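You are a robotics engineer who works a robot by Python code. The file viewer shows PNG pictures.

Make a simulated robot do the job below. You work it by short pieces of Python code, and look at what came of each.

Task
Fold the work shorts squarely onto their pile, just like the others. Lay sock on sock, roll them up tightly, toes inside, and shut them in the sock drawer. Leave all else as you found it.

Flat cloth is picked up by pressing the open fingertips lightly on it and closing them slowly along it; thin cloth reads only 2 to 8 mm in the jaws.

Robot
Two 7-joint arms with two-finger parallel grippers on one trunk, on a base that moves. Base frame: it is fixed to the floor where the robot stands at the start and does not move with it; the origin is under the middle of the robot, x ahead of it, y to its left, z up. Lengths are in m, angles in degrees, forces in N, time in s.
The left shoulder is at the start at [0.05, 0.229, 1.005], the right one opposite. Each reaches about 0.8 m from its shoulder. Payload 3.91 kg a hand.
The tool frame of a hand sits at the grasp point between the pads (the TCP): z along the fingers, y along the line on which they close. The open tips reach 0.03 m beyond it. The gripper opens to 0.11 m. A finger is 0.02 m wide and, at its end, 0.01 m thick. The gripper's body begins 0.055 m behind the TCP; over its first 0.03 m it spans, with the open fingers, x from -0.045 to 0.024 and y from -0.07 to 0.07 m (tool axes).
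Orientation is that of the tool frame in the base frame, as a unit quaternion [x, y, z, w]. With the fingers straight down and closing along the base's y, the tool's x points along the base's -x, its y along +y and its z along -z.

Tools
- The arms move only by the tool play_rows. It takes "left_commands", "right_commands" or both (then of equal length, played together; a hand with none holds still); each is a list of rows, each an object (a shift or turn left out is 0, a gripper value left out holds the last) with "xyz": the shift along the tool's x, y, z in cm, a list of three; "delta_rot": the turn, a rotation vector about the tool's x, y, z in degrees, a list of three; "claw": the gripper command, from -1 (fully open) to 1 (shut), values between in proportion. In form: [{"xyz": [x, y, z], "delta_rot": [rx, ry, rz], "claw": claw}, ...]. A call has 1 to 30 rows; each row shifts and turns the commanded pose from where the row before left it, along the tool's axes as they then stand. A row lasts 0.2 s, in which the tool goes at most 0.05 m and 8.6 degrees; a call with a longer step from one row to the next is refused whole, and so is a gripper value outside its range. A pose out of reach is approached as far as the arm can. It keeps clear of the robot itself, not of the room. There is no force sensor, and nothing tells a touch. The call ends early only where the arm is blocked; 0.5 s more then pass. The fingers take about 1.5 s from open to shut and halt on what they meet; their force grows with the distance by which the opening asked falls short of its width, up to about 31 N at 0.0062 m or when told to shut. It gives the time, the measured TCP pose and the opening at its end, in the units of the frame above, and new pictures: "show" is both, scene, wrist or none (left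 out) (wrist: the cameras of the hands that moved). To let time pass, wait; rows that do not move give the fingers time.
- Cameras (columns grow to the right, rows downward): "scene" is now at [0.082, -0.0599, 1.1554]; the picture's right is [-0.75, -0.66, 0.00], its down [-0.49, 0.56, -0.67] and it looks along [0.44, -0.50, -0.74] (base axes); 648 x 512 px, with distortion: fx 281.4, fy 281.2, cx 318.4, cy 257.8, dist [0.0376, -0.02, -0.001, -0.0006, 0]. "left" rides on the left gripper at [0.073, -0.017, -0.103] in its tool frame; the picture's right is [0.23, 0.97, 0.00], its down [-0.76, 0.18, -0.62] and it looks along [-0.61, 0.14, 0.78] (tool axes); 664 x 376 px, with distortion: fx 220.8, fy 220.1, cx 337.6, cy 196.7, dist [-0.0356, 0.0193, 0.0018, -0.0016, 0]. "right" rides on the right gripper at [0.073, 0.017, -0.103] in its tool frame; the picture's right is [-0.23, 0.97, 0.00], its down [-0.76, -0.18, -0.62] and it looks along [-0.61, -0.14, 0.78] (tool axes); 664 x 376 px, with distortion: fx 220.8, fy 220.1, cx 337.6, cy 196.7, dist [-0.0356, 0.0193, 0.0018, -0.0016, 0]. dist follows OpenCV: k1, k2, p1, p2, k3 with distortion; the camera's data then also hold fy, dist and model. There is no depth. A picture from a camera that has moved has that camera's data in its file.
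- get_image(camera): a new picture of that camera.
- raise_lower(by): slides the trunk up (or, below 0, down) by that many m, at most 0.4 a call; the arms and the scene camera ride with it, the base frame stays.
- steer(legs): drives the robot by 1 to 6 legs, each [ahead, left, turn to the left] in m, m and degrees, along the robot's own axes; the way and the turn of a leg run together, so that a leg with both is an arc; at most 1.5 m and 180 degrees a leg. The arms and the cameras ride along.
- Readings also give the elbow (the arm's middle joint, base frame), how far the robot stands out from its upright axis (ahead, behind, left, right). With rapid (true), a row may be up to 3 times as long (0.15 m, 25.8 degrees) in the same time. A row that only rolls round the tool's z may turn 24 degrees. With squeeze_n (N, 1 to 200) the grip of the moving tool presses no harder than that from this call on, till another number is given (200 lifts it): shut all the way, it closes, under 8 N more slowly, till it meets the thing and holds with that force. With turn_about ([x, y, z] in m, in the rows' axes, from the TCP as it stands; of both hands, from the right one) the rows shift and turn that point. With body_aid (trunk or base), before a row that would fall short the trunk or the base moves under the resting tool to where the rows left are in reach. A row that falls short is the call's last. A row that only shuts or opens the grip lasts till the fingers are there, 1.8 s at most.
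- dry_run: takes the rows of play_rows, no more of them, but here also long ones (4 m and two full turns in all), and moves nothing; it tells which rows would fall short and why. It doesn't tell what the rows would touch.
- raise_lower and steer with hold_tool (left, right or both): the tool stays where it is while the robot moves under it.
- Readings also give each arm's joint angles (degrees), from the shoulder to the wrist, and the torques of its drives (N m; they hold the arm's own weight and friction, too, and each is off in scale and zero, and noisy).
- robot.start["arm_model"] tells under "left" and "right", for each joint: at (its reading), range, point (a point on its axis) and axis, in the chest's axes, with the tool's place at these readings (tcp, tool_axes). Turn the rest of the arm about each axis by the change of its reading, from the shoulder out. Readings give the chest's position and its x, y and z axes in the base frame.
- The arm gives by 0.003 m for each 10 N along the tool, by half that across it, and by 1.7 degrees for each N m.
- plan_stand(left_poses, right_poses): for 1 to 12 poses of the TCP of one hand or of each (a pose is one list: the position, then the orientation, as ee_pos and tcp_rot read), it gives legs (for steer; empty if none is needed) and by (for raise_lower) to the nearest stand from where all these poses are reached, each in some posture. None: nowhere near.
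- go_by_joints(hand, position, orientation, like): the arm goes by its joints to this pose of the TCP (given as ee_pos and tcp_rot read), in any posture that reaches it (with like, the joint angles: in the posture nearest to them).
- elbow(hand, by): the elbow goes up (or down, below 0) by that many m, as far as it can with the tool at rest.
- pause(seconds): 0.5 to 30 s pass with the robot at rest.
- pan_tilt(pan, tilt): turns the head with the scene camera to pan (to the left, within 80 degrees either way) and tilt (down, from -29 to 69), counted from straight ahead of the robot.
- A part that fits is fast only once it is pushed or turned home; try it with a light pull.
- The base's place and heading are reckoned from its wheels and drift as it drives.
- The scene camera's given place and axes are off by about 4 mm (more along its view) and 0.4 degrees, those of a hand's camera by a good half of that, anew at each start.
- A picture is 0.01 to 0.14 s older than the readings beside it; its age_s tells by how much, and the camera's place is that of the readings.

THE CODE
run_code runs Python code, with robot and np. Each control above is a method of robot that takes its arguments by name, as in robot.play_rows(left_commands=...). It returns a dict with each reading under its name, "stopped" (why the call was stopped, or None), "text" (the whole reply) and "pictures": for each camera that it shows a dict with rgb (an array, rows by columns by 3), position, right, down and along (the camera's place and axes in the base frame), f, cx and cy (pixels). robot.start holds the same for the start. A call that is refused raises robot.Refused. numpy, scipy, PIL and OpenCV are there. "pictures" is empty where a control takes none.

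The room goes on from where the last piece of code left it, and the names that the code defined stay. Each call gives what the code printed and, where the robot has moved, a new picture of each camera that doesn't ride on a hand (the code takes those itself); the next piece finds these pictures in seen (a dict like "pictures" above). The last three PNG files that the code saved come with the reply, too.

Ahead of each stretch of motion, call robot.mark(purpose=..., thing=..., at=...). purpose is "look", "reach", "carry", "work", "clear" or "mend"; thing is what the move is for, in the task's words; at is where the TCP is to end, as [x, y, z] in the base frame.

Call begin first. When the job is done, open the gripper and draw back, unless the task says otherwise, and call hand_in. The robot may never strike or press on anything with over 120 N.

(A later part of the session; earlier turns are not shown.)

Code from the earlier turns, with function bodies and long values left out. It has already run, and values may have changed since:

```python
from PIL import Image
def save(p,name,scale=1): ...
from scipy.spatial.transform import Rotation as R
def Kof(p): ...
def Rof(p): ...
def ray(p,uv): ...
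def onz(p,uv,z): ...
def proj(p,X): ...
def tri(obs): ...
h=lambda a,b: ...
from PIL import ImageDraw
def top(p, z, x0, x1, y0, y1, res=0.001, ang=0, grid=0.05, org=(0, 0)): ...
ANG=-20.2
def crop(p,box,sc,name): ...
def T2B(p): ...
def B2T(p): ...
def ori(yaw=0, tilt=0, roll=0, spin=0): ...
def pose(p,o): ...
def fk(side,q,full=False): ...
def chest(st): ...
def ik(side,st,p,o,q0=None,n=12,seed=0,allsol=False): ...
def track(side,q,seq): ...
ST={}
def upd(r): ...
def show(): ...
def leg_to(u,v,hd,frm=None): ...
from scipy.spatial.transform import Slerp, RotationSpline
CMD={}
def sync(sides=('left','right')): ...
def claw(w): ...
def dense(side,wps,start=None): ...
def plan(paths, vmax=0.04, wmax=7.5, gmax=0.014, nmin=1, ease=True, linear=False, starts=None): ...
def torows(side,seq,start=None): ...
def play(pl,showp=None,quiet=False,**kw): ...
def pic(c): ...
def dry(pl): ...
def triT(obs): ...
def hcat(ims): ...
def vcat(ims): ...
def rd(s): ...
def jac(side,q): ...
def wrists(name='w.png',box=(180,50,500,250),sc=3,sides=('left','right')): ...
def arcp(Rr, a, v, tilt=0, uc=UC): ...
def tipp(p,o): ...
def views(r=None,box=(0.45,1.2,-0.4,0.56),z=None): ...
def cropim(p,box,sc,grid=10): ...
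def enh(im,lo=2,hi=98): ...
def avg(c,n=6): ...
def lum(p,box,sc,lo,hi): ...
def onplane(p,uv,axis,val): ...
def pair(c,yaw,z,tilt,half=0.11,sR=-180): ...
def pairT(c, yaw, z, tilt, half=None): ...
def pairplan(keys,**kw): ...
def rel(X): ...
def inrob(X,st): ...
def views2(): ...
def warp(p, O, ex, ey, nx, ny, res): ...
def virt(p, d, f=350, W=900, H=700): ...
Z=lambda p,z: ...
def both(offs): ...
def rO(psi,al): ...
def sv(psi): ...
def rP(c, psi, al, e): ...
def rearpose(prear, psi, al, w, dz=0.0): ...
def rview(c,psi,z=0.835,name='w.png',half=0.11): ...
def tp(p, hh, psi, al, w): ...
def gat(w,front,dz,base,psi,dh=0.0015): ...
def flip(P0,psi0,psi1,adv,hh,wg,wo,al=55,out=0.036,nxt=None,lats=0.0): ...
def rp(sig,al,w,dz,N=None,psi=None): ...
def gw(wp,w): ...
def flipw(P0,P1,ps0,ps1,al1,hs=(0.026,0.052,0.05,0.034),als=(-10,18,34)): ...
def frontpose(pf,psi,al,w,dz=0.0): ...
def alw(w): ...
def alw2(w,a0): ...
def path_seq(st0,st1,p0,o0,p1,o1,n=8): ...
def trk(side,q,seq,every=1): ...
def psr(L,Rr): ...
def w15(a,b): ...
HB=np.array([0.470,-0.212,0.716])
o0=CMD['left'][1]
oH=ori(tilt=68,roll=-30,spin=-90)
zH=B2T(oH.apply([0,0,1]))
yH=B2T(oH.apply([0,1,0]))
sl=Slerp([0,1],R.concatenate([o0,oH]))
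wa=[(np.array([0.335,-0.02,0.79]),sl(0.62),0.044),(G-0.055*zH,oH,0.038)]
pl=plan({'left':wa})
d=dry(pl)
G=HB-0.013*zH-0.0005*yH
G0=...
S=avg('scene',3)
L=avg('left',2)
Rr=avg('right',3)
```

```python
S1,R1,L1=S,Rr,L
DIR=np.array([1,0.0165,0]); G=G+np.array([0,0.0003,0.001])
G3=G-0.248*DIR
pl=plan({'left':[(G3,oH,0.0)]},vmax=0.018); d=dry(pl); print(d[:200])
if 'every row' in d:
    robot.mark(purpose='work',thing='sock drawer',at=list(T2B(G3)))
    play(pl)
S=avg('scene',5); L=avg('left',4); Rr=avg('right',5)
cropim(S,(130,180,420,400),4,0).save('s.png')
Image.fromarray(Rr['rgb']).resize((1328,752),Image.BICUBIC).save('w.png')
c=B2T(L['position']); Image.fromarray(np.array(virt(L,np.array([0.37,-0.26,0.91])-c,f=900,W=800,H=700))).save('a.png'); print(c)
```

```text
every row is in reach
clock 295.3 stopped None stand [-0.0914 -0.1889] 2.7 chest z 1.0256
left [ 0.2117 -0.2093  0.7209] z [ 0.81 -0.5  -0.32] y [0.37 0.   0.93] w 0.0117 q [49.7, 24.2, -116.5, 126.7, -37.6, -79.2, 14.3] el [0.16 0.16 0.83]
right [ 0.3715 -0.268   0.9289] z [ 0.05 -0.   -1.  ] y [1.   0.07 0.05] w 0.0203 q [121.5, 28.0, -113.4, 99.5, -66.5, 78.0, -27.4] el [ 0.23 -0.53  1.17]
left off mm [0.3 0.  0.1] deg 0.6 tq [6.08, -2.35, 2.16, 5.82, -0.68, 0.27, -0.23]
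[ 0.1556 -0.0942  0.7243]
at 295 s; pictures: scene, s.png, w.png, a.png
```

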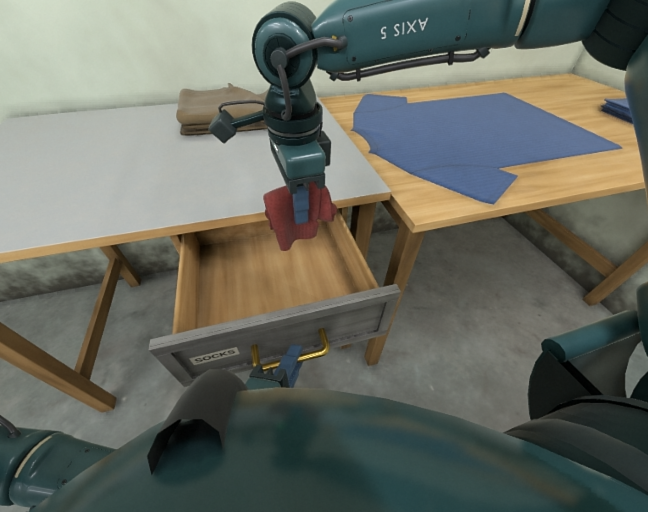

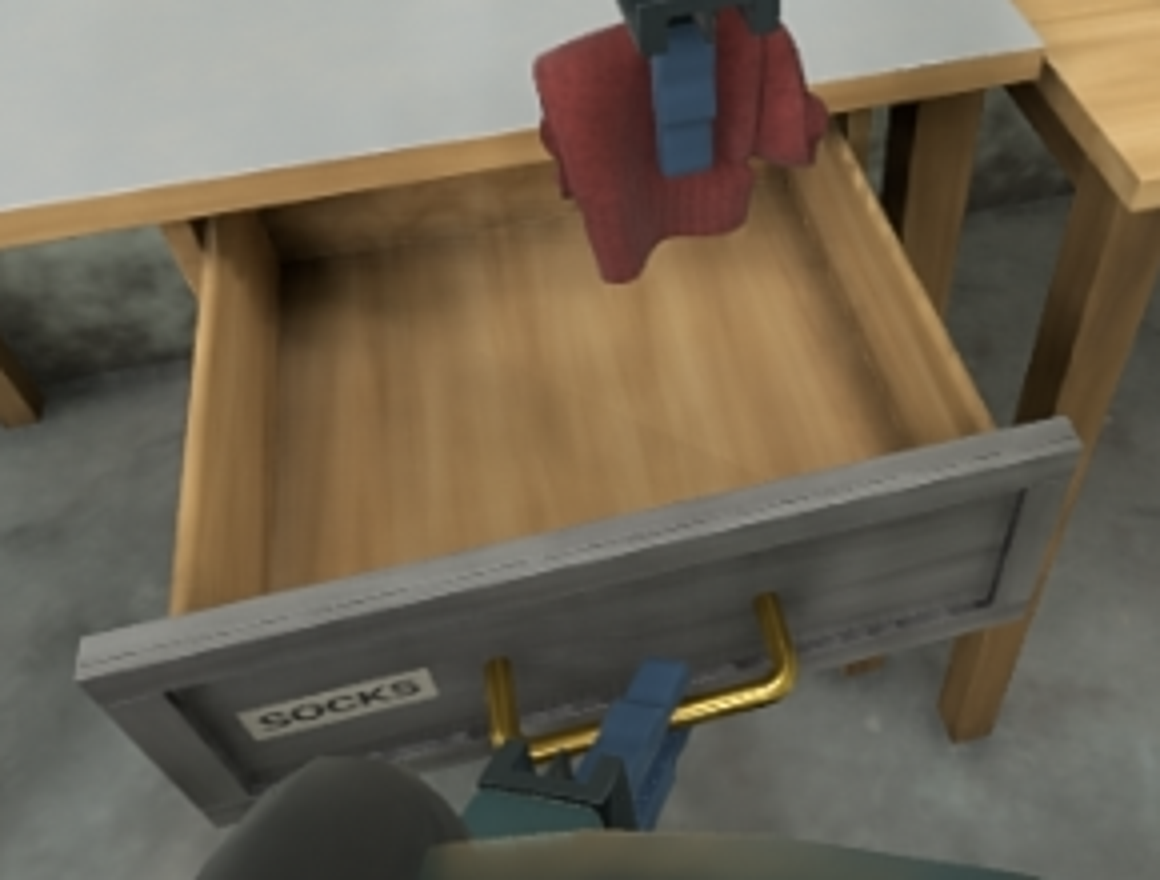

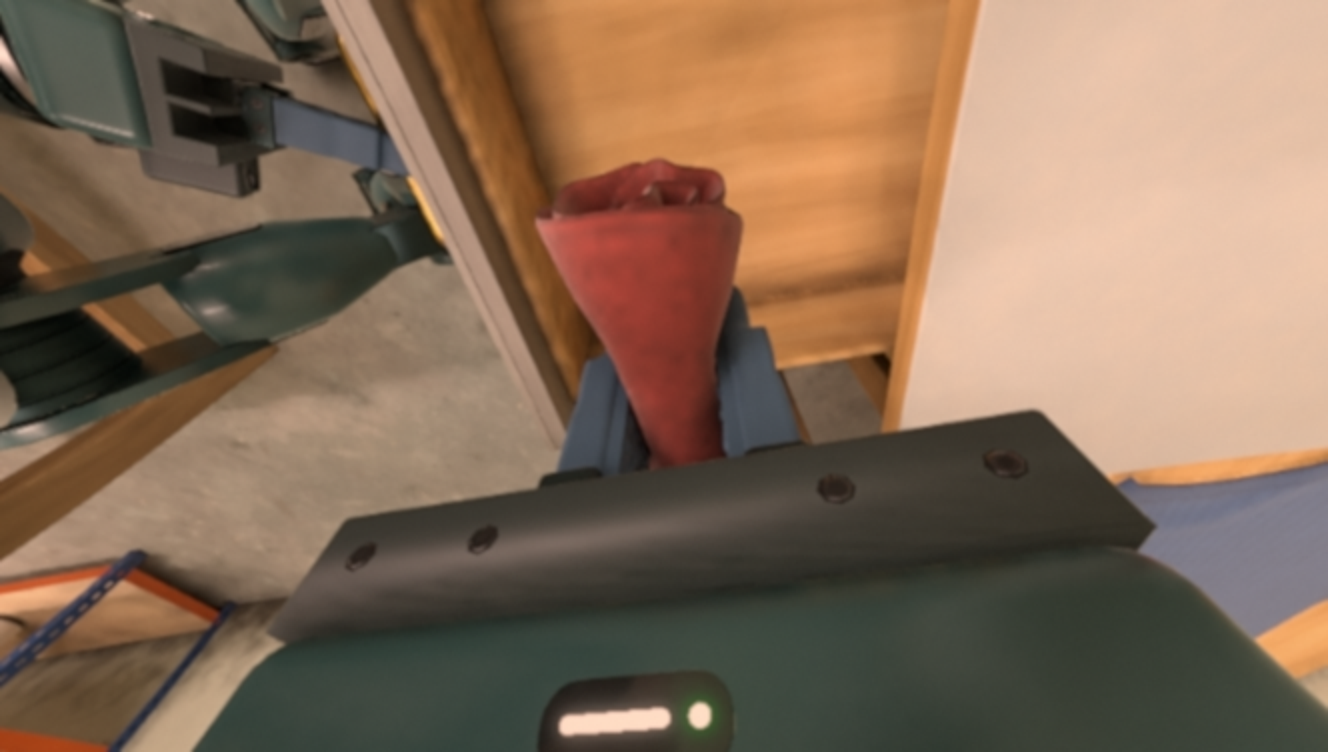

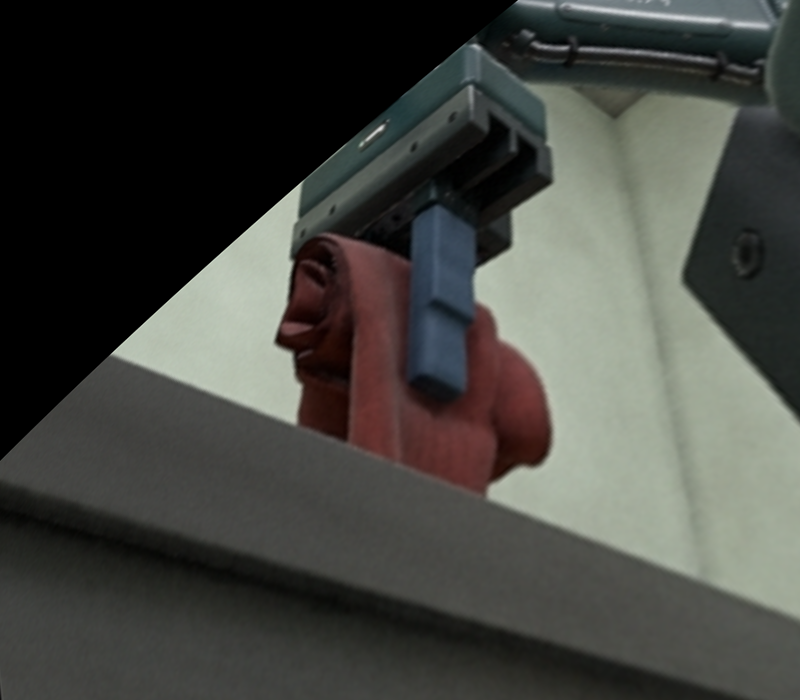

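```python
def c4(a,b): return (130+(a+0.5)/4-0.5,180+(b+0.5)/4-0.5)
for z in (0.645,0.655,0.665,0.675,0.685):
    print(z,'R junction scene',[np.round(B2T(onz(S,c4(*p),z))[:2],3) for p in((795,182),(850,325),(898,440))],'wrist',[np.round(B2T(onz(Rr,h(*p),z))[:2],3) for p in((750,301),(898,284))],
      'L junction',[np.round(B2T(onz(S,c4(*p),z))[:2],3) for p in((279,270),(266,585))],'front junction',[np.round(B2T(onz(Rr,h(*p),z))[:2],3) for p in((486,5),(548,185))])
for z in (0.76,0.775,0.79,0.80):
    print(z,'panel top rear edge scene',[np.round(B2T(onz(S,c4(*p),z))[:2],3) for p in((80,637),(1066,417))],'wrist',[np.round(B2T(onz(Rr,h(*p),z))[:2],3) for p in((370,0),(555,400))],'box top',[np.round(B2T(onz(Rr,h(*p),z))[:2],3) for p in((432,25),(570,360))],'side top',np.round(B2T(onz(S,c4(985,425),z))[:2],3),np.round(B2T(onz(Rr,h(830,358),z))[:2],3))
c=B2T(L1['position']); Image.fromarray(np.array(virt(L1,np.array([0.37,-0.26,0.90])-c,f=900,W=800,H=700))).save('a.png'); print(c)
```

```text
0.645 R junction scene [array([[ 0.618, -0.398,  0.645]]), array([[ 0.474, -0.393,  0.645]]), array([[ 0.38 , -0.391,  0.645]])] wrist [array([[ 0.441, -0.399,  0.645]]), array([[ 0.586, -0.406,  0.645]])] L junction [array([[ 0.619, -0.04 ,  0.645]]), array([[ 0.377, -0.039,  0.645]])] front junction [array([[ 0.281, -0.152,  0.645]]), array([[ 0.284, -0.265,  0.645]])]
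0.655 R junction scene [array([[ 0.607, -0.395,  0.655]]), array([[ 0.465, -0.389,  0.655]]), array([[ 0.373, -0.388,  0.655]])] wrist [array([[ 0.439, -0.393,  0.655]]), array([[ 0.58 , -0.401,  0.655]])] L junction [array([[ 0.608, -0.044,  0.655]]), array([[ 0.37 , -0.042,  0.655]])] front junction [array([[ 0.284, -0.153,  0.655]]), array([[ 0.287, -0.263,  0.655]])]
0.665 R junction scene [array([[ 0.596, -0.391,  0.665]]), array([[ 0.457, -0.386,  0.665]]), array([[ 0.366, -0.384,  0.665]])] wrist [array([[ 0.438, -0.388,  0.665]]), array([[ 0.575, -0.395,  0.665]])] L junction [array([[ 0.597, -0.047,  0.665]]), array([[ 0.364, -0.045,  0.665]])] front junction [array([[ 0.286, -0.154,  0.665]]), array([[ 0.289, -0.261,  0.665]])]
0.675 R junction scene [array([[ 0.584, -0.388,  0.675]]), array([[ 0.448, -0.382,  0.675]]), array([[ 0.36 , -0.381,  0.675]])] wrist [array([[ 0.436, -0.383,  0.675]]), array([[ 0.57 , -0.39 ,  0.675]])] L junction [array([[ 0.585, -0.05 ,  0.675]]), array([[ 0.357, -0.048,  0.675]])] front junction [array([[ 0.289, -0.155,  0.675]]), array([[ 0.292, -0.259,  0.675]])]
0.685 R junction scene [array([[ 0.573, -0.384,  0.685]]), array([[ 0.44 , -0.379,  0.685]]), array([[ 0.353, -0.377,  0.685]])] wrist [array([[ 0.435, -0.377,  0.685]]), array([[ 0.564, -0.384,  0.685]])] L junction [array([[ 0.574, -0.053,  0.685]]), array([[ 0.35 , -0.051,  0.685]])] front junction [array([[ 0.291, -0.156,  0.685]]), array([[ 0.294, -0.257,  0.685]])]
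0.76 panel top rear edge scene [array([[ 0.295, -0.006,  0.76 ]]), array([[ 0.295, -0.432,  0.76 ]])] wrist [array([[ 0.26 , -0.155,  0.76 ]]), array([[ 0.266, -0.395,  0.76 ]])] box top [array([[ 0.283, -0.167,  0.76 ]]), array([[ 0.289, -0.361,  0.76 ]])] side top [[ 0.3   -0.394  0.76 ]] [[ 0.481 -0.397  0.76 ]]
0.775 panel top rear edge scene [array([[ 0.285, -0.013,  0.775]]), array([[ 0.285, -0.424,  0.775]])] wrist [array([[ 0.267, -0.157,  0.775]]), array([[ 0.273, -0.384,  0.775]])] box top [array([[ 0.288, -0.169,  0.775]]), array([[ 0.294, -0.352,  0.775]])] side top [[ 0.29  -0.387  0.775]] [[ 0.475 -0.385  0.775]]
0.79 panel top rear edge scene [array([[ 0.275, -0.02 ,  0.79 ]]), array([[ 0.275, -0.416,  0.79 ]])] wrist [array([[ 0.273, -0.159,  0.79 ]]), array([[ 0.279, -0.373,  0.79 ]])] box top [array([[ 0.294, -0.17 ,  0.79 ]]), array([[ 0.299, -0.343,  0.79 ]])] side top [[ 0.28 -0.38  0.79]] [[ 0.47  -0.374  0.79 ]]
0.8 panel top rear edge scene [array([[ 0.269, -0.025,  0.8  ]]), array([[ 0.268, -0.41 ,  0.8  ]])] wrist [array([[ 0.278, -0.161,  0.8  ]]), array([[ 0.283, -0.366,  0.8  ]])] box top [array([[ 0.297, -0.171,  0.8  ]]), array([[ 0.302, -0.337,  0.8  ]])] side top [[ 0.273 -0.376  0.8  ]] [[ 0.466 -0.367  0.8  ]]
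[ 0.2039 -0.0934  0.7247]
at 295 s; pictures: a.png
```

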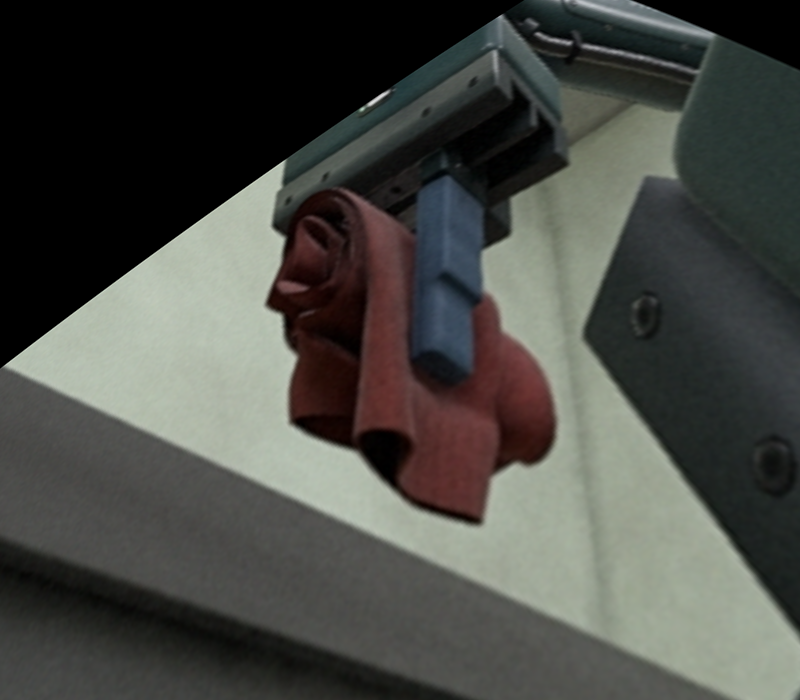

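```python
def dp(u,v,z,al,w,psi=1): return (*tipp([u,v,z],rO(psi,al)),w)
VD=-0.262
wa=[dp(0.415,VD,0.83,-10,0.0),dp(0.432,VD,0.765,-15,0.0),dp(0.434,VD,0.728,-15,0.0)]
wb=[dp(0.40,VD,0.69,-6,0.0),dp(0.385,VD,0.675,0,0.0)]
d=dry(plan({'right':wa+wb})); print(d[:300])
if 'every row' in d:
    robot.mark(purpose='carry',thing='socks',at=list(T2B(wb[-1][0])))
    play(plan({'right':wa},vmax=0.025))
    R2=avg('right',4); S2=avg('scene',4)
    Image.fromarray(R2['rgb']).resize((1328,752),Image.BICUBIC).save('w.png'); cropim(S2,(130,180,420,400),4,0).save('s.png')
    print(B2T(R2['position']),B2T(Rr['position']))
```

```text
every row is in reach
clock 297.5 stopped None stand [-0.0914 -0.1889] 2.7 chest z 1.0255
left [ 0.2115 -0.2093  0.7209] z [ 0.81 -0.49 -0.32] y [0.37 0.   0.93] w 0.0117 q [49.7, 24.2, -116.5, 126.8, -37.6, -79.2, 14.3] el [0.16 0.16 0.83]
right [ 0.4267 -0.2623  0.756 ] z [ 0.26  0.   -0.97] y [0.97 0.01 0.26] w 0.0196 q [104.7, 21.5, -125.7, 95.4, -94.2, 55.1, -12.4] el [ 0.27 -0.5   1.09]
right off mm [ 0.5 -0.2 -1. ] deg 0.4 tq [15.14, 1.47, 5.47, -1.33, -0.17, 0.0, 0.14]
[ 0.4179 -0.1887  0.8604] [ 0.3798 -0.1935  1.0327]
at 298 s; pictures: scene, w.png, s.png
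```

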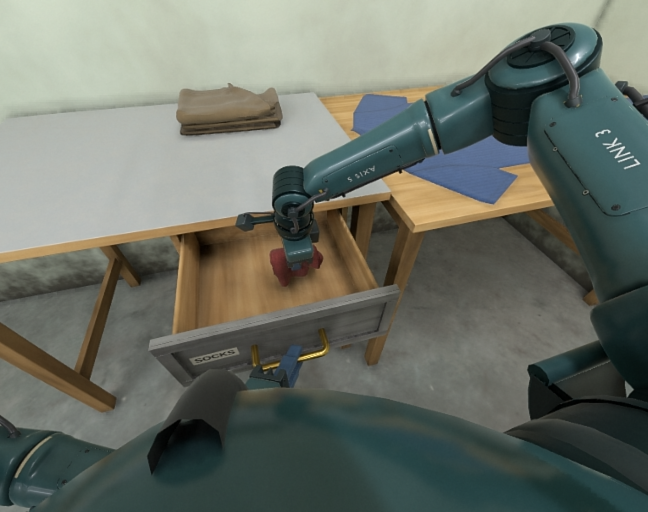

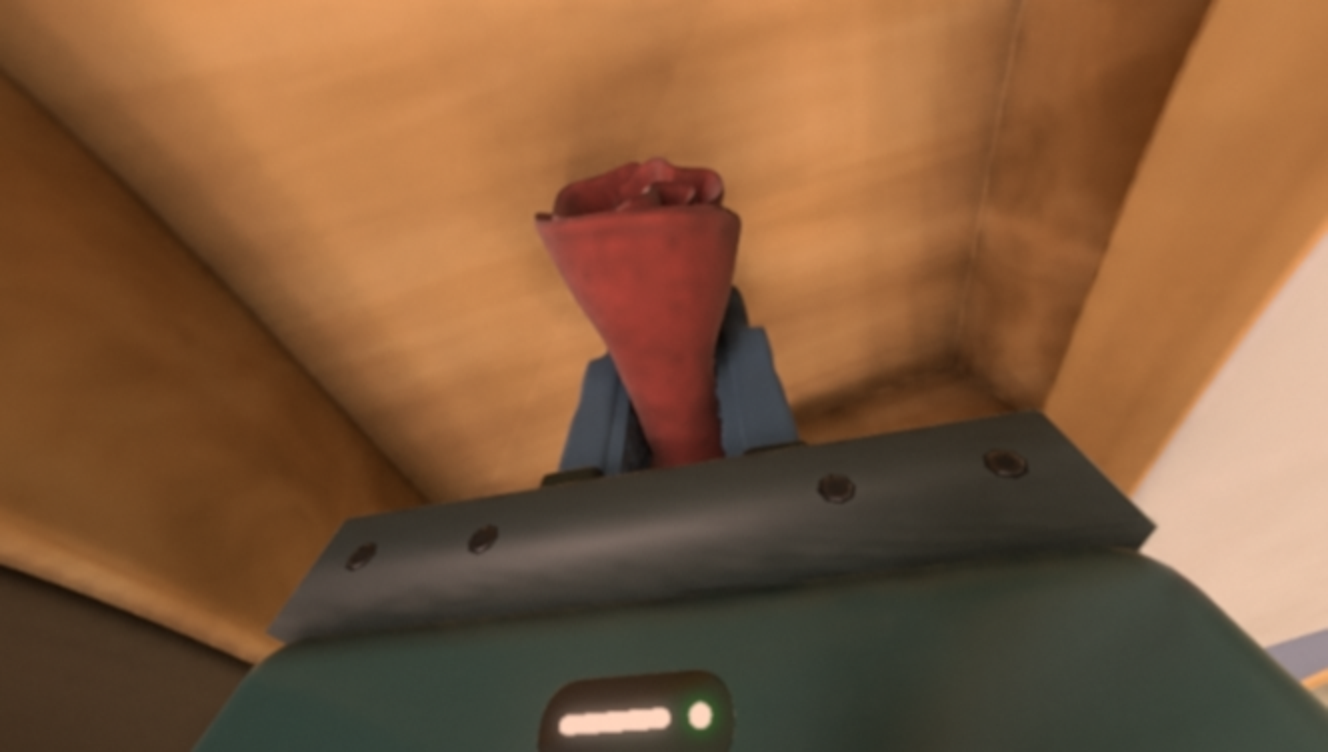

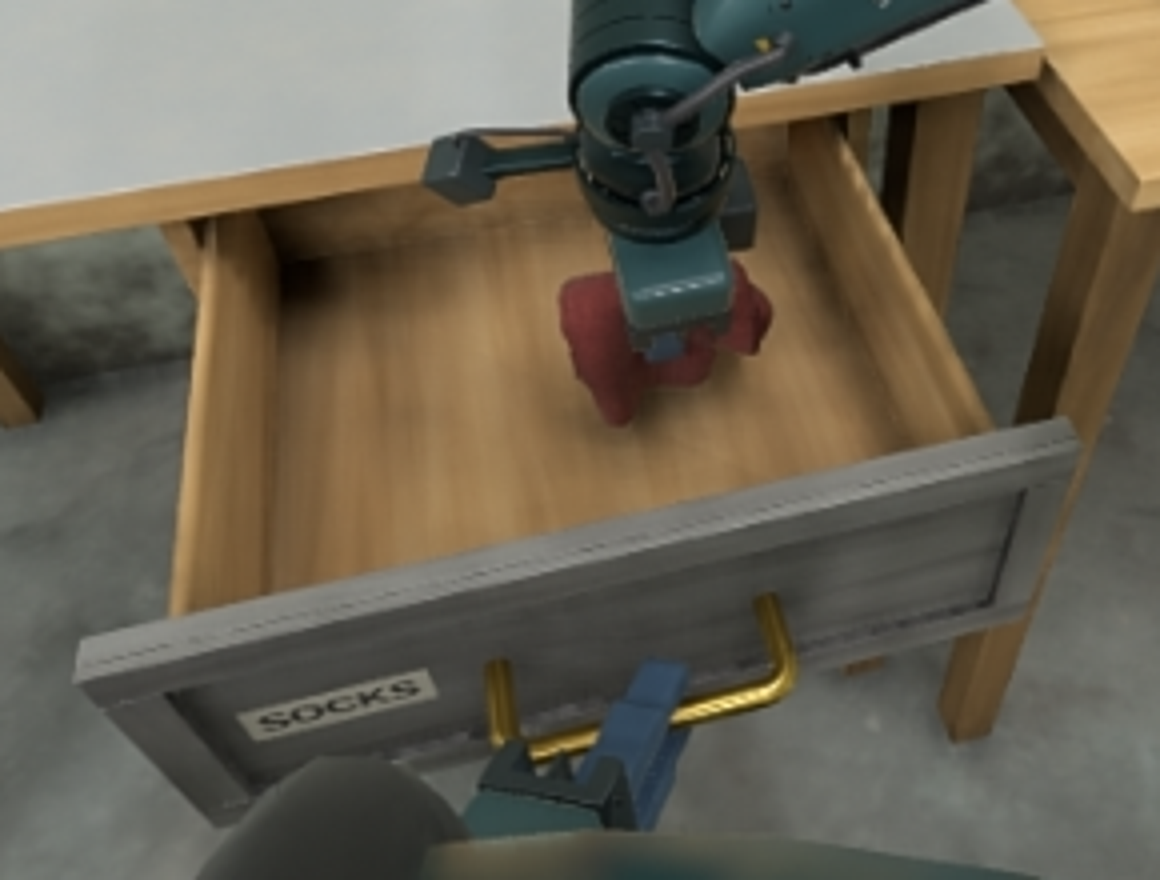

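```python
f=lambda P,px,z:np.round(B2T(onz(P,px,z)).ravel()[:2],4)
for z in (0.655,0.665,0.67,0.675,0.685):
    print(z,'front low',f(R2,h(10,75),z),f(R2,h(200,260),z),f(R2,h(420,493),z),'high',f(Rr,h(486,5),z),f(Rr,h(548,185),z),'| back low',f(R2,h(1018,10),z),f(R2,h(960,345),z),'scene',f(S,c4(350,250),z),f(S,c4(500,222),z))
```

```text
0.655 front low [ 0.2752 -0.1569] [ 0.275  -0.2116] [ 0.277  -0.3554] high [ 0.2837 -0.153 ] [ 0.2868 -0.2628] | back low [ 0.6252 -0.2075] [ 0.6327 -0.3858] scene [ 0.6157 -0.0884] [ 0.6182 -0.1875]
0.665 front low [ 0.2822 -0.1585] [ 0.282  -0.2105] [ 0.2838 -0.3472] high [ 0.2862 -0.154 ] [ 0.2892 -0.261 ] | back low [ 0.6151 -0.2066] [ 0.6222 -0.3762] scene [ 0.6043 -0.0907] [ 0.6067 -0.1879]
0.67 front low [ 0.2856 -0.1593] [ 0.2854 -0.2099] [ 0.2872 -0.3432] high [ 0.2875 -0.1546] [ 0.2905 -0.2601] | back low [ 0.6101 -0.2062] [ 0.617  -0.3714] scene [ 0.5986 -0.0919] [ 0.601  -0.1881]
0.675 front low [ 0.2891 -0.16  ] [ 0.2889 -0.2094] [ 0.2907 -0.3391] high [ 0.2888 -0.1551] [ 0.2917 -0.2592] | back low [ 0.605  -0.2057] [ 0.6118 -0.3666] scene [ 0.5929 -0.093 ] [ 0.5953 -0.1883]
0.685 front low [ 0.2961 -0.1616] [ 0.2959 -0.2083] [ 0.2975 -0.331 ] high [ 0.2913 -0.1562] [ 0.2942 -0.2573] | back low [ 0.5949 -0.2048] [ 0.6013 -0.357 ] scene [ 0.5815 -0.0953] [ 0.5838 -0.1887]
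at 298 s; pictures: none, as the robot has not moved
```

```python
wb=[dp(0.420,VD,0.709,-12,0.0),dp(0.401,VD,0.695,-6,0.0),dp(0.385,VD,0.686,0,0.0)]
pl=plan({'right':wb},vmax=0.012,wmax=4); d=dry(pl); print(d[:200])
if 'every row' in d:
    robot.mark(purpose='carry',thing='socks',at=list(T2B(wb[-1][0])))
    play(pl)
    R2=avg('right',4); S2=avg('scene',4)
    hcat([cropim(R2,(230,40,450,240),4,0),cropim(S2,(250,230,350,330),8,0)]).save('a.png')
```

```text
every row is in reach
clock 299.9 stopped None stand [-0.0914 -0.189 ] 2.7 chest z 1.0255
left [ 0.2114 -0.2093  0.7209] z [ 0.81 -0.5  -0.32] y [0.37 0.   0.93] w 0.0117 q [49.7, 24.2, -116.5, 126.8, -37.6, -79.3, 14.3] el [0.16 0.16 0.83]
right [ 0.3865 -0.2624  0.7157] z [ 0. -0. -1.] y [1.   0.02 0.  ] w 0.0194 q [98.0, 21.3, -123.5, 91.3, -82.3, 59.5, -22.1] el [ 0.27 -0.5   1.06]
right off mm [ 1.5 -0.4 -0.3] deg 0.1 tq [14.01, 0.45, 5.4, -1.04, 0.11, 0.09, 0.16]
at 300 s; pictures: scene, a.png
```

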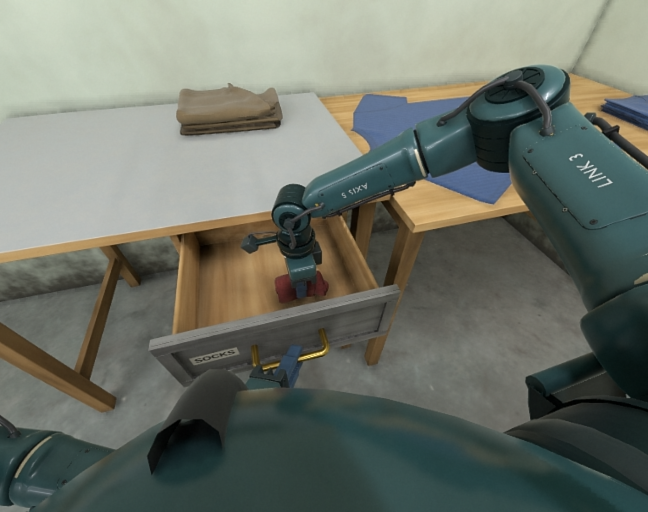

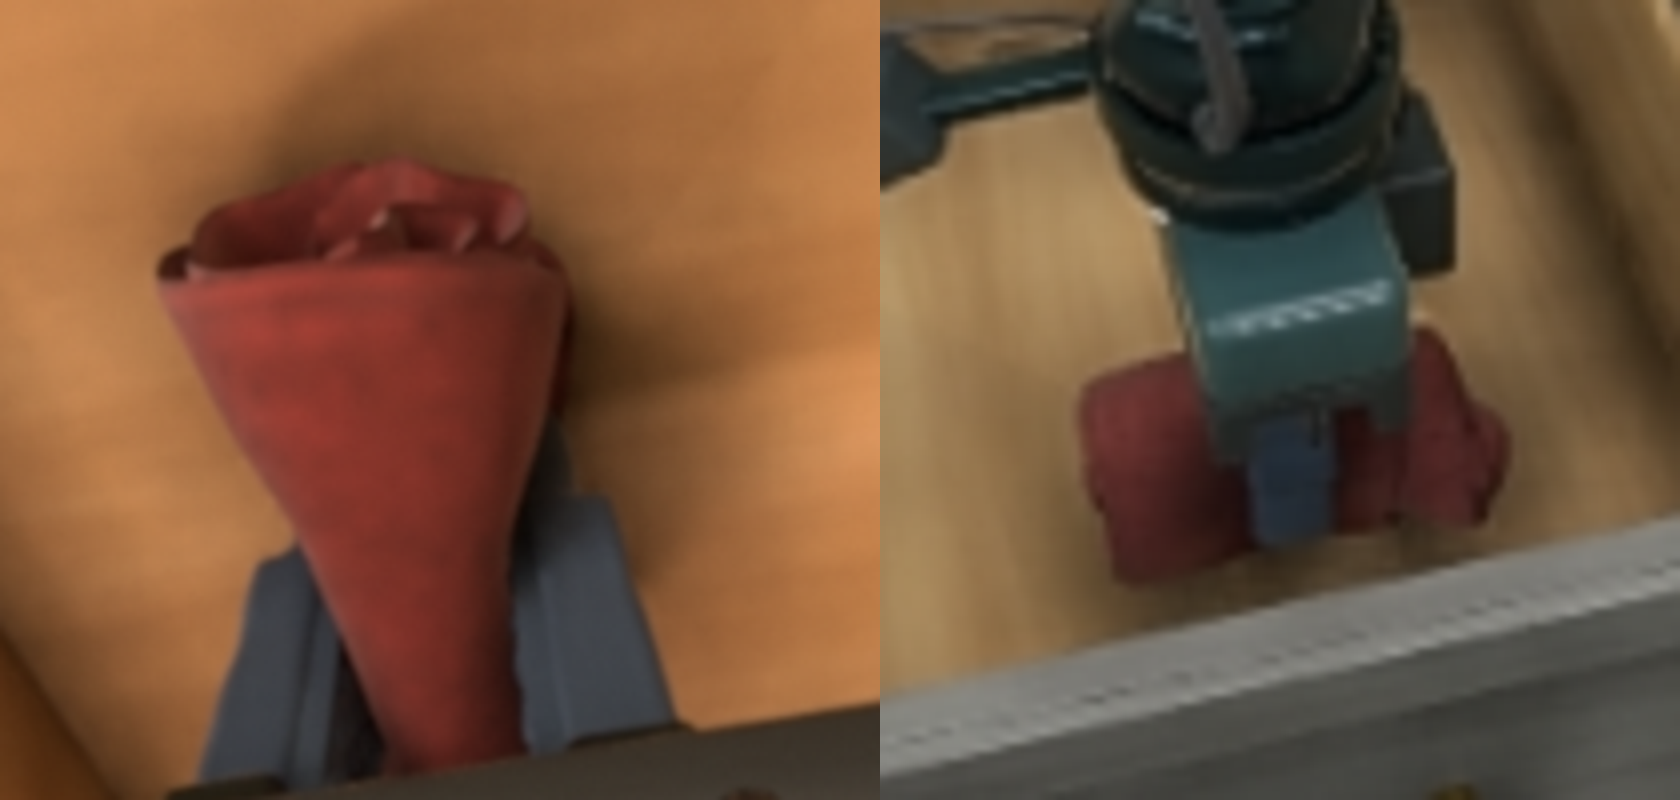

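```python
robot.mark(purpose='clear',thing='socks',at=list(T2B(dp(0.385,VD,0.80,0,0)[0])))
CMD['right'][2]=0.018
seq=[dp(0.385,VD,0.686-0.0003*i,0,w) for i,w in enumerate(np.arange(0.026,0.087,0.01))]
play({'right':seq})
R2=avg('right',4); S2=avg('scene',4)
hcat([cropim(R2,(220,40,450,240),4,0),cropim(S2,(250,230,350,330),8,0)]).save('a.png')
```

```text
clock 316.9 stopped None stand [-0.0914 -0.189 ] 2.7 chest z 1.0255
left [ 0.2111 -0.2093  0.7213] z [ 0.81 -0.5  -0.32] y [0.37 0.   0.93] w 0.0117 q [49.6, 24.2, -116.6, 126.8, -37.6, -79.3, 14.3] el [0.16 0.16 0.83]
right [ 0.3863 -0.2621  0.7139] z [ 0. -0. -1.] y [1.   0.02 0.  ] w 0.0862 q [97.8, 21.2, -123.6, 91.2, -82.5, 59.4, -22.0] el [ 0.27 -0.5   1.05]
right off mm [ 1.3 -0.1 -0.3] deg 0.2 tq [14.69, 0.72, 5.2, -0.71, 0.02, 0.02, 0.17]
at 317 s; pictures: scene, a.png
```

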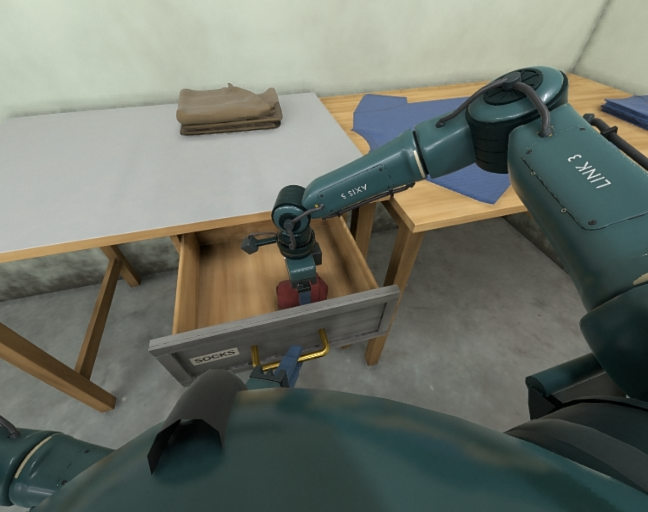

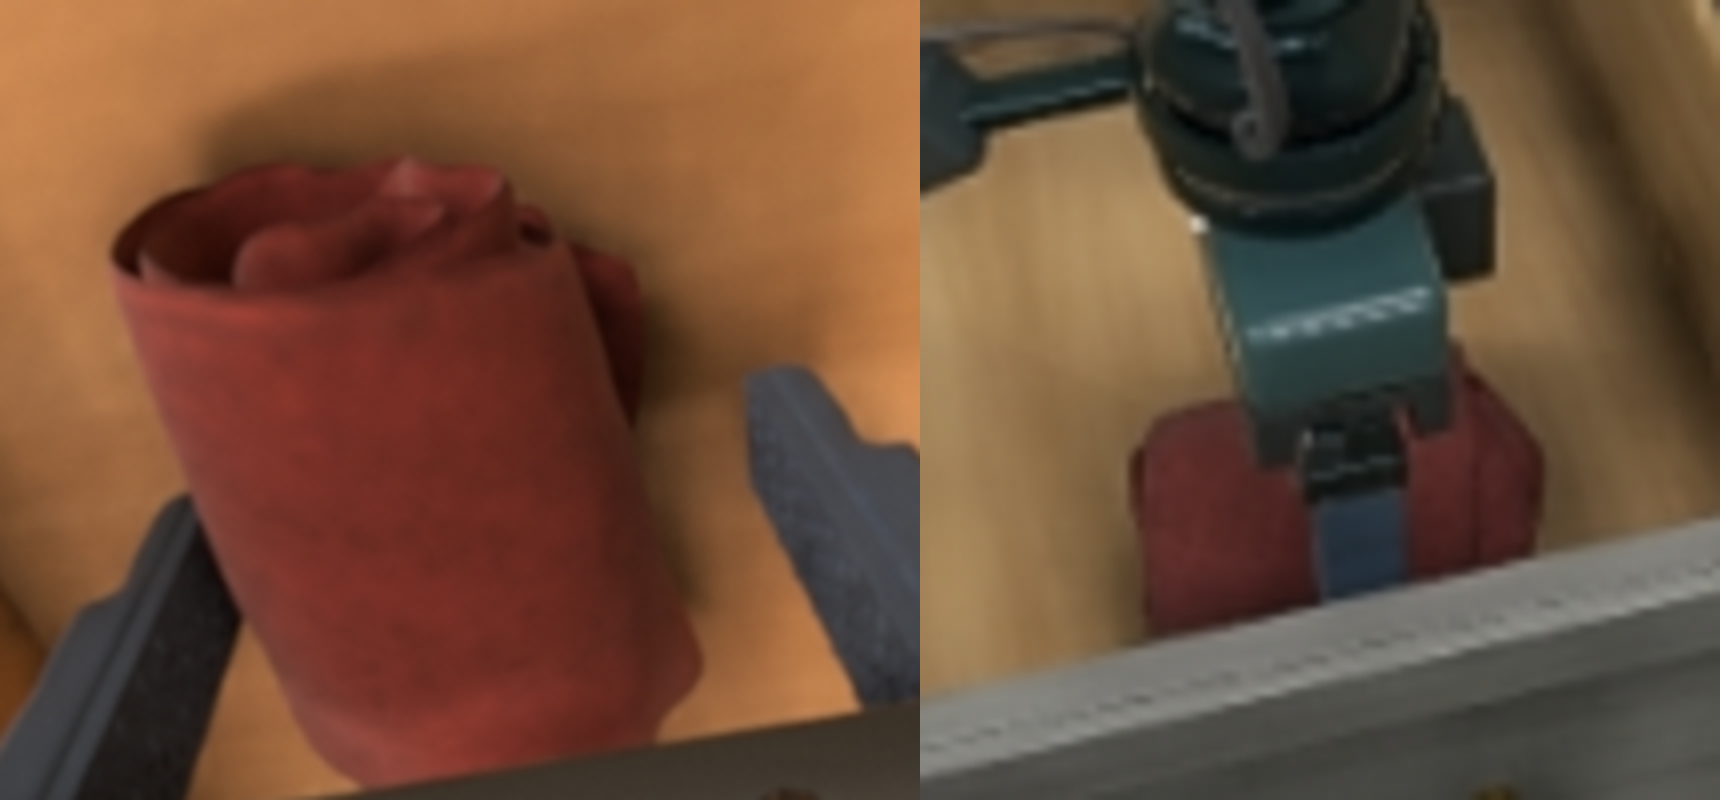

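```python
wa=[dp(0.391,VD,0.703,0,0.086),dp(0.400,VD,0.735,0,0.086),dp(0.400,VD,0.77,0,0.086)]
pl=plan({'right':wa},vmax=0.012); d=dry(pl); print(d[:200])
if 'every row' in d:
    robot.mark(purpose='clear',thing='socks',at=list(T2B(wa[-1][0])))
    play(pl)
    R3=avg('right',5); S3=avg('scene',5)
    hcat([cropim(R3,(220,30,420,230),4,0),cropim(S3,(250,230,350,330),8,0)]).save('a.png')
    hcat([top(p,0.697,0.29,0.48,-0.36,-0.17,res=0.0003,ang=ANG,grid=0.02) for p in (R3,S3)]).save('t.png')
    print(B2T(R3['position']))
```

```text
every row is in reach
clock 319.4 stopped None stand [-0.0914 -0.189 ] 2.7 chest z 1.0235
left [ 0.2111 -0.2093  0.7213] z [ 0.81 -0.5  -0.32] y [0.37 0.   0.93] w 0.0117 q [49.8, 24.2, -116.4, 127.2, -37.3, -79.5, 14.0] el [0.16 0.16 0.83]
right [ 0.4006 -0.2622  0.8002] z [ 0. -0. -1.] y [1.   0.02 0.  ] w 0.0862 q [106.8, 23.1, -119.3, 91.8, -74.3, 67.8, -26.4] el [ 0.26 -0.51  1.1 ]
right off mm [ 0.6 -0.2  0.2] deg 0.2 tq [14.58, 1.03, 5.69, -1.42, 0.06, 0.03, 0.13]
[ 0.4179 -0.1885  0.9034]
at 319 s; pictures: scene, a.png, t.png
```

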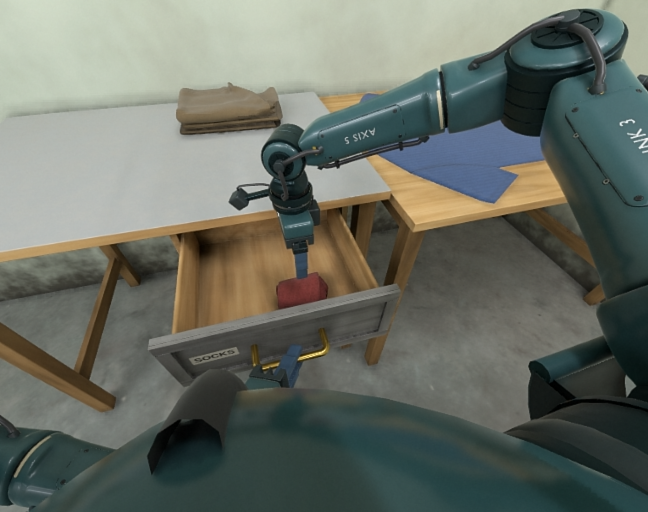

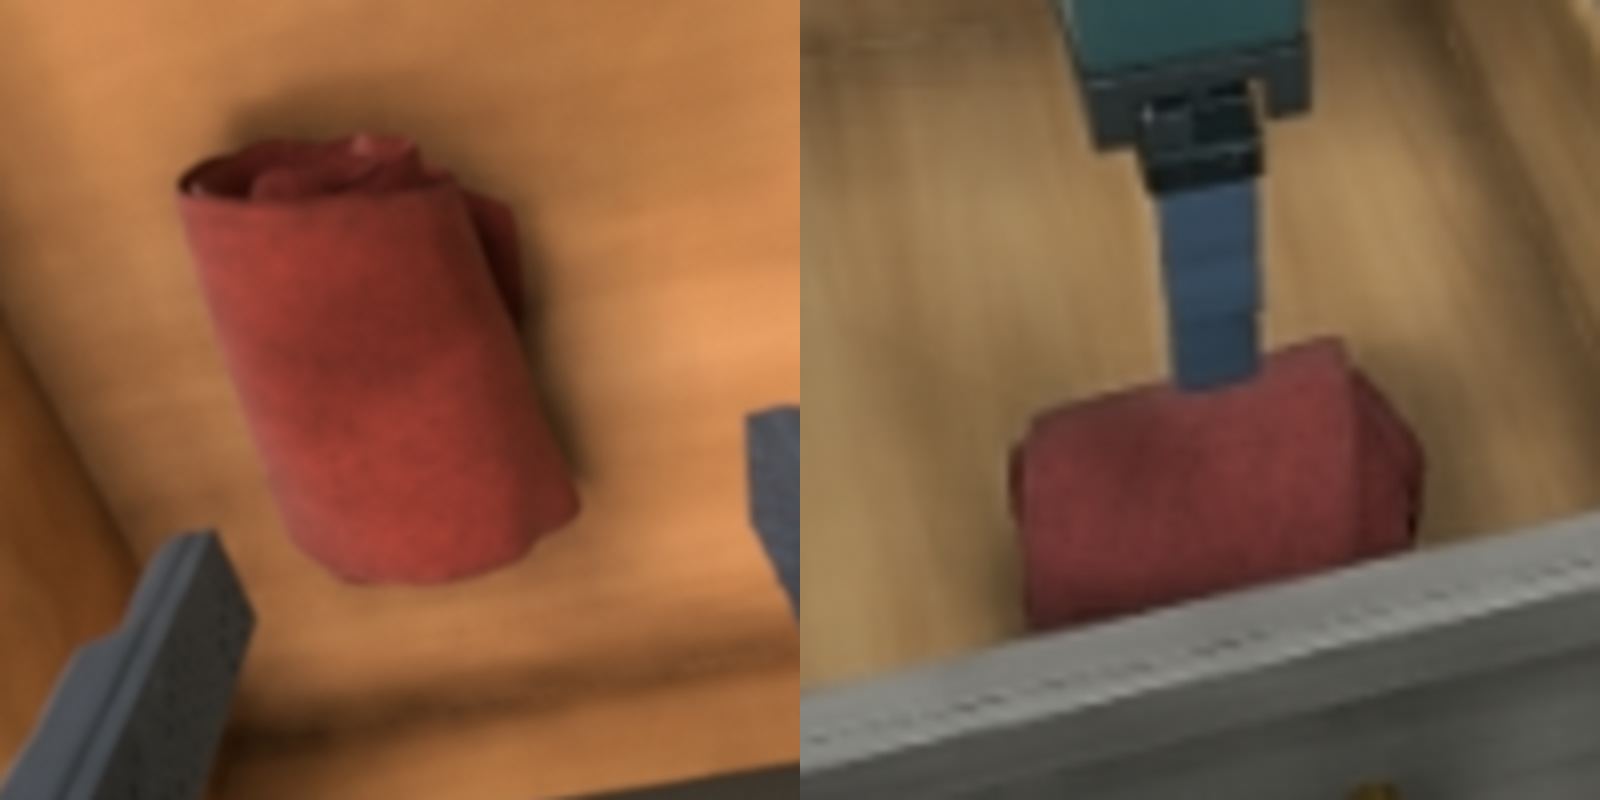

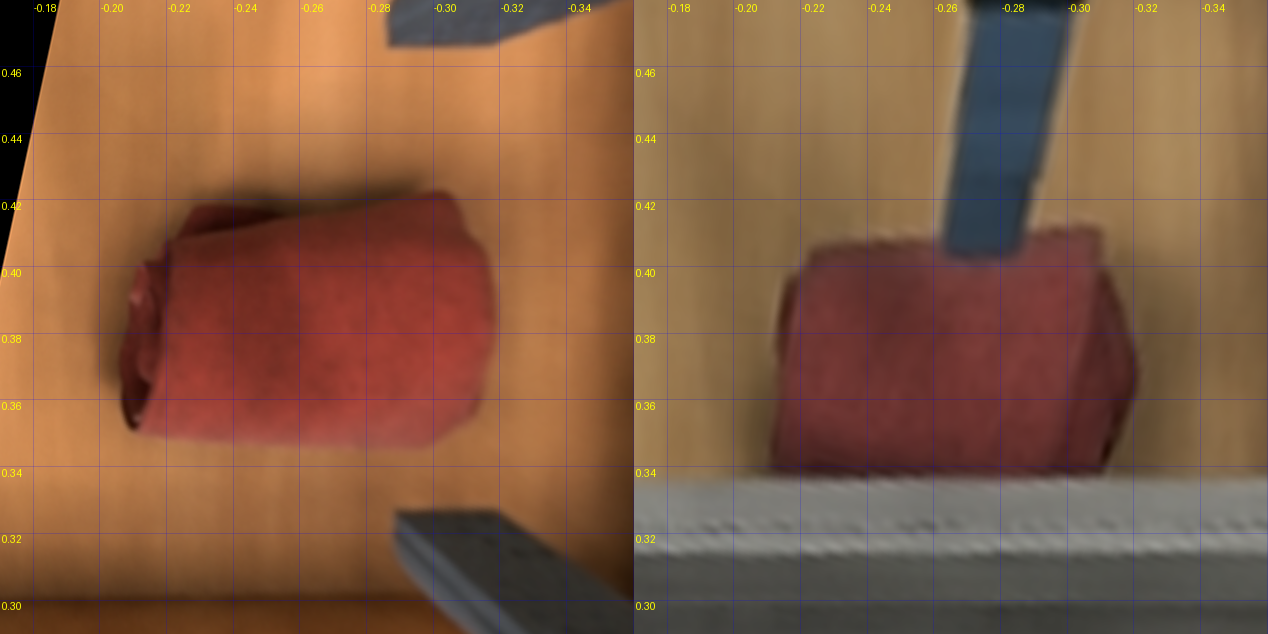

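```python
wa=[dp(0.395,VD,0.84,0,0.086),dp(0.33,-0.33,0.92,0,0.086)]
pl=plan({'right':wa},vmax=0.035); d=dry(pl); print(d[:200])
G4=G+0.004*DIR
pl2=plan({'left':[(G-0.015*DIR,oH,0.0)]},vmax=0.018); d2=dry(plan({'left':[(G4,oH,0.0)]})); print(d2[:200])
if 'every row' in d and 'every row' in d2:
    robot.mark(purpose='clear',thing='socks',at=list(T2B(wa[-1][0])))
    play(pl,quiet=True)
    Sx=avg('scene',3); Rx=avg('right',3)
    robot.mark(purpose='work',thing='sock drawer',at=list(T2B(G4)))
    steps=[0.006,0.012]+[0.018]*11+[0.012,0.008,0.006,0.004,0.003,0.003]
    cum=np.cumsum(steps); cum=cum/cum[-1]; p0=CMD['left'][0].copy()
    play({'left':[(p0+(G4-p0)*c_,oH,0.0) for c_ in cum]})
    S4=avg('scene',5); L4=avg('left',3); R4=avg('right',3)
    vcat([cropim(Sx,(130,180,420,400),3,0),cropim(S4,(130,180,420,320),3,0)]).save('s.png')
    vcat([Image.fromarray(p['rgb']) for p in(L4,R4)]).resize((996,1128)).save('w.png')
    print(G0,B2T(ST['left_ee_pos']))
```

```text
every row is in reach
every row is in reach
clock 325.1 stopped None stand [-0.0915 -0.1889] 2.7 chest z 1.0268
left [ 0.46   -0.2052  0.7216] z [ 0.8  -0.5  -0.32] y [0.37 0.01 0.93] w 0.0119 q [66.2, 21.1, -105.1, 90.2, -21.3, -39.4, 24.2] el [0.21 0.15 0.9 ]
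right [ 0.33   -0.3299  0.9491] z [ 0.  0. -1.] y [1.   0.02 0.  ] w 0.0862 q [126.5, 40.8, -113.6, 109.9, -64.0, 83.0, -26.2] el [ 0.19 -0.59  1.17]
left off mm [-3.3 -0.   0.8] deg 0.4 tq [14.34, -2.54, 5.8, 0.42, -0.48, 0.01, -0.5]
[ 0.4602 -0.2051  0.7215] [ 0.46   -0.2052  0.7216]
at 325 s; pictures: scene, s.png, w.png
```

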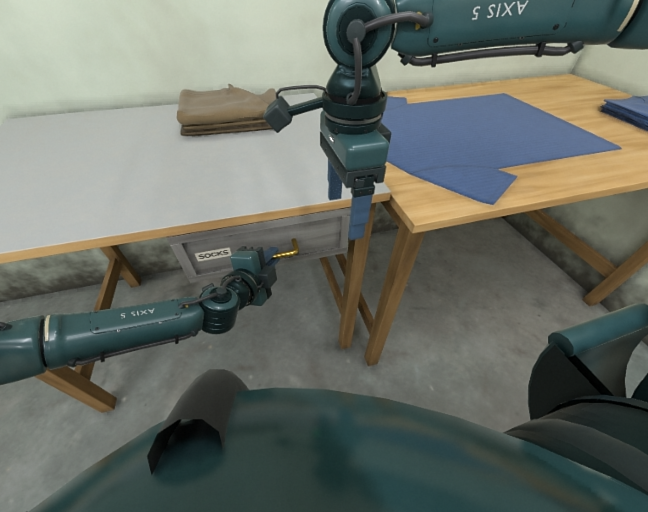

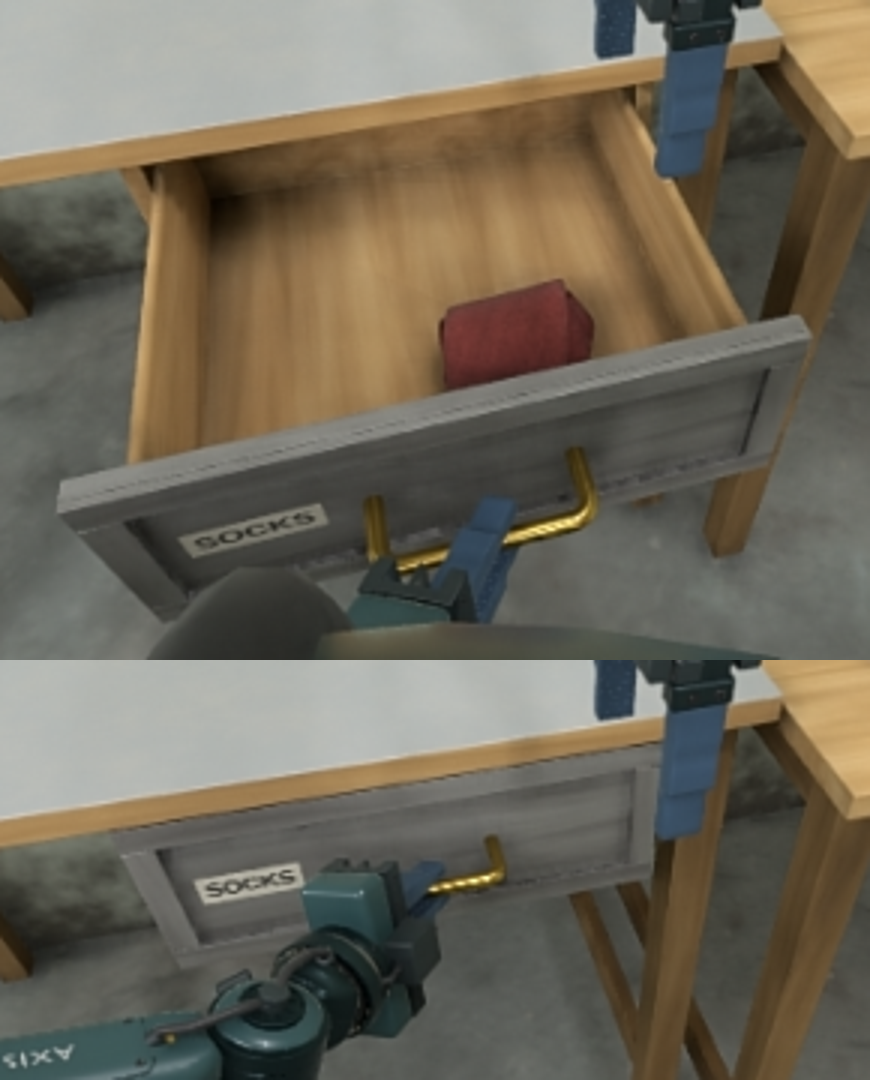

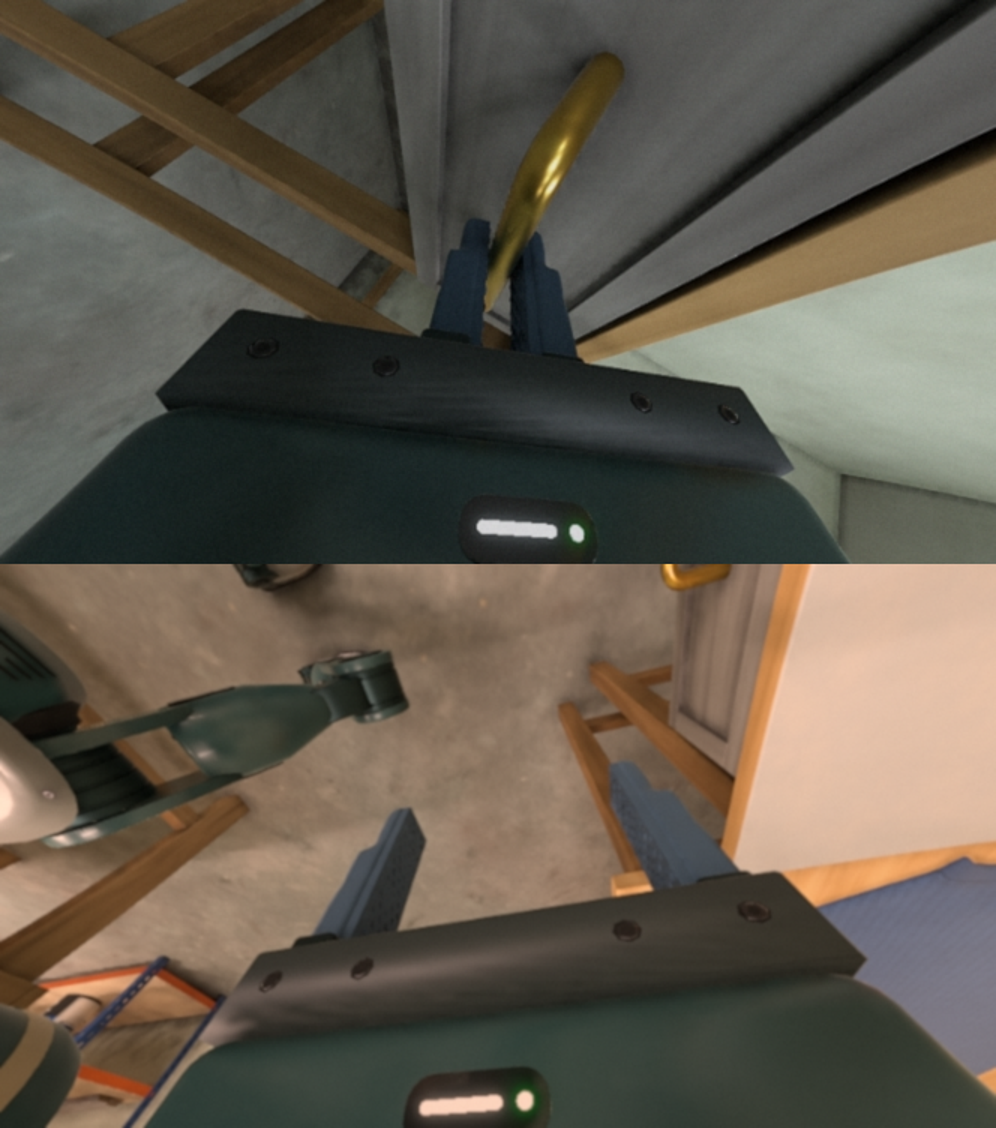

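```python
E=G-0.17*zH+np.array([-0.02,0,0.02])
pl_a={'left':[(G+0.001*DIR,oH,0.036)]}
robot.mark(purpose='clear',thing='sock drawer',at=list(T2B(E)))
play(pl_a,quiet=True); print(ST['left_width'])
if ST['left_width']<0.03:
    play({'left':[(G+0.001*DIR,oH,0.036)]},quiet=True); print(ST['left_width'])
pl=plan({'left':[(G-0.05*zH,oH,0.04),(E,oH,0.08)]},vmax=0.03); d=dry(pl); print(d[:200])
if 'every row' in d: play(pl)
S5=avg('scene',6); R5=avg('right',3)
vcat([cropim(S5,(150,190,400,300),4,0),cropim(S5,(160,70,310,150),6.6,0)]).save('a.png')
hcat([top(S5,0.721,0.38,0.56,-0.40,-0.05,res=0.0005,ang=ANG,grid=0.02),top(R5,0.721,0.38,0.56,-0.48,-0.2,res=0.0005,ang=ANG,grid=0.02)]).save('t.png')
save(S5,'s.png',2)
```

```text
0.0358
every row is in reach
clock 327.9 stopped None stand [-0.0914 -0.189 ] 2.7 chest z 1.025
left [ 0.3023 -0.1204  0.7955] z [ 0.8  -0.5  -0.32] y [0.37 0.   0.93] w 0.0805 q [68.3, 46.7, -110.0, 135.4, -22.3, -58.5, 15.2] el [0.15 0.27 0.94]
right [ 0.3307 -0.3305  0.9489] z [ 0.  0. -1.] y [1.   0.02 0.  ] w 0.0862 q [126.6, 40.8, -113.5, 109.8, -63.8, 83.2, -26.3] el [ 0.19 -0.59  1.17]
left off mm [-0.6 -0.2 -0.4] deg 0.1 tq [10.62, -1.18, 5.5, 4.11, -1.21, 0.13, -0.24]
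at 328 s; pictures: scene, a.png, t.png, s.png
```

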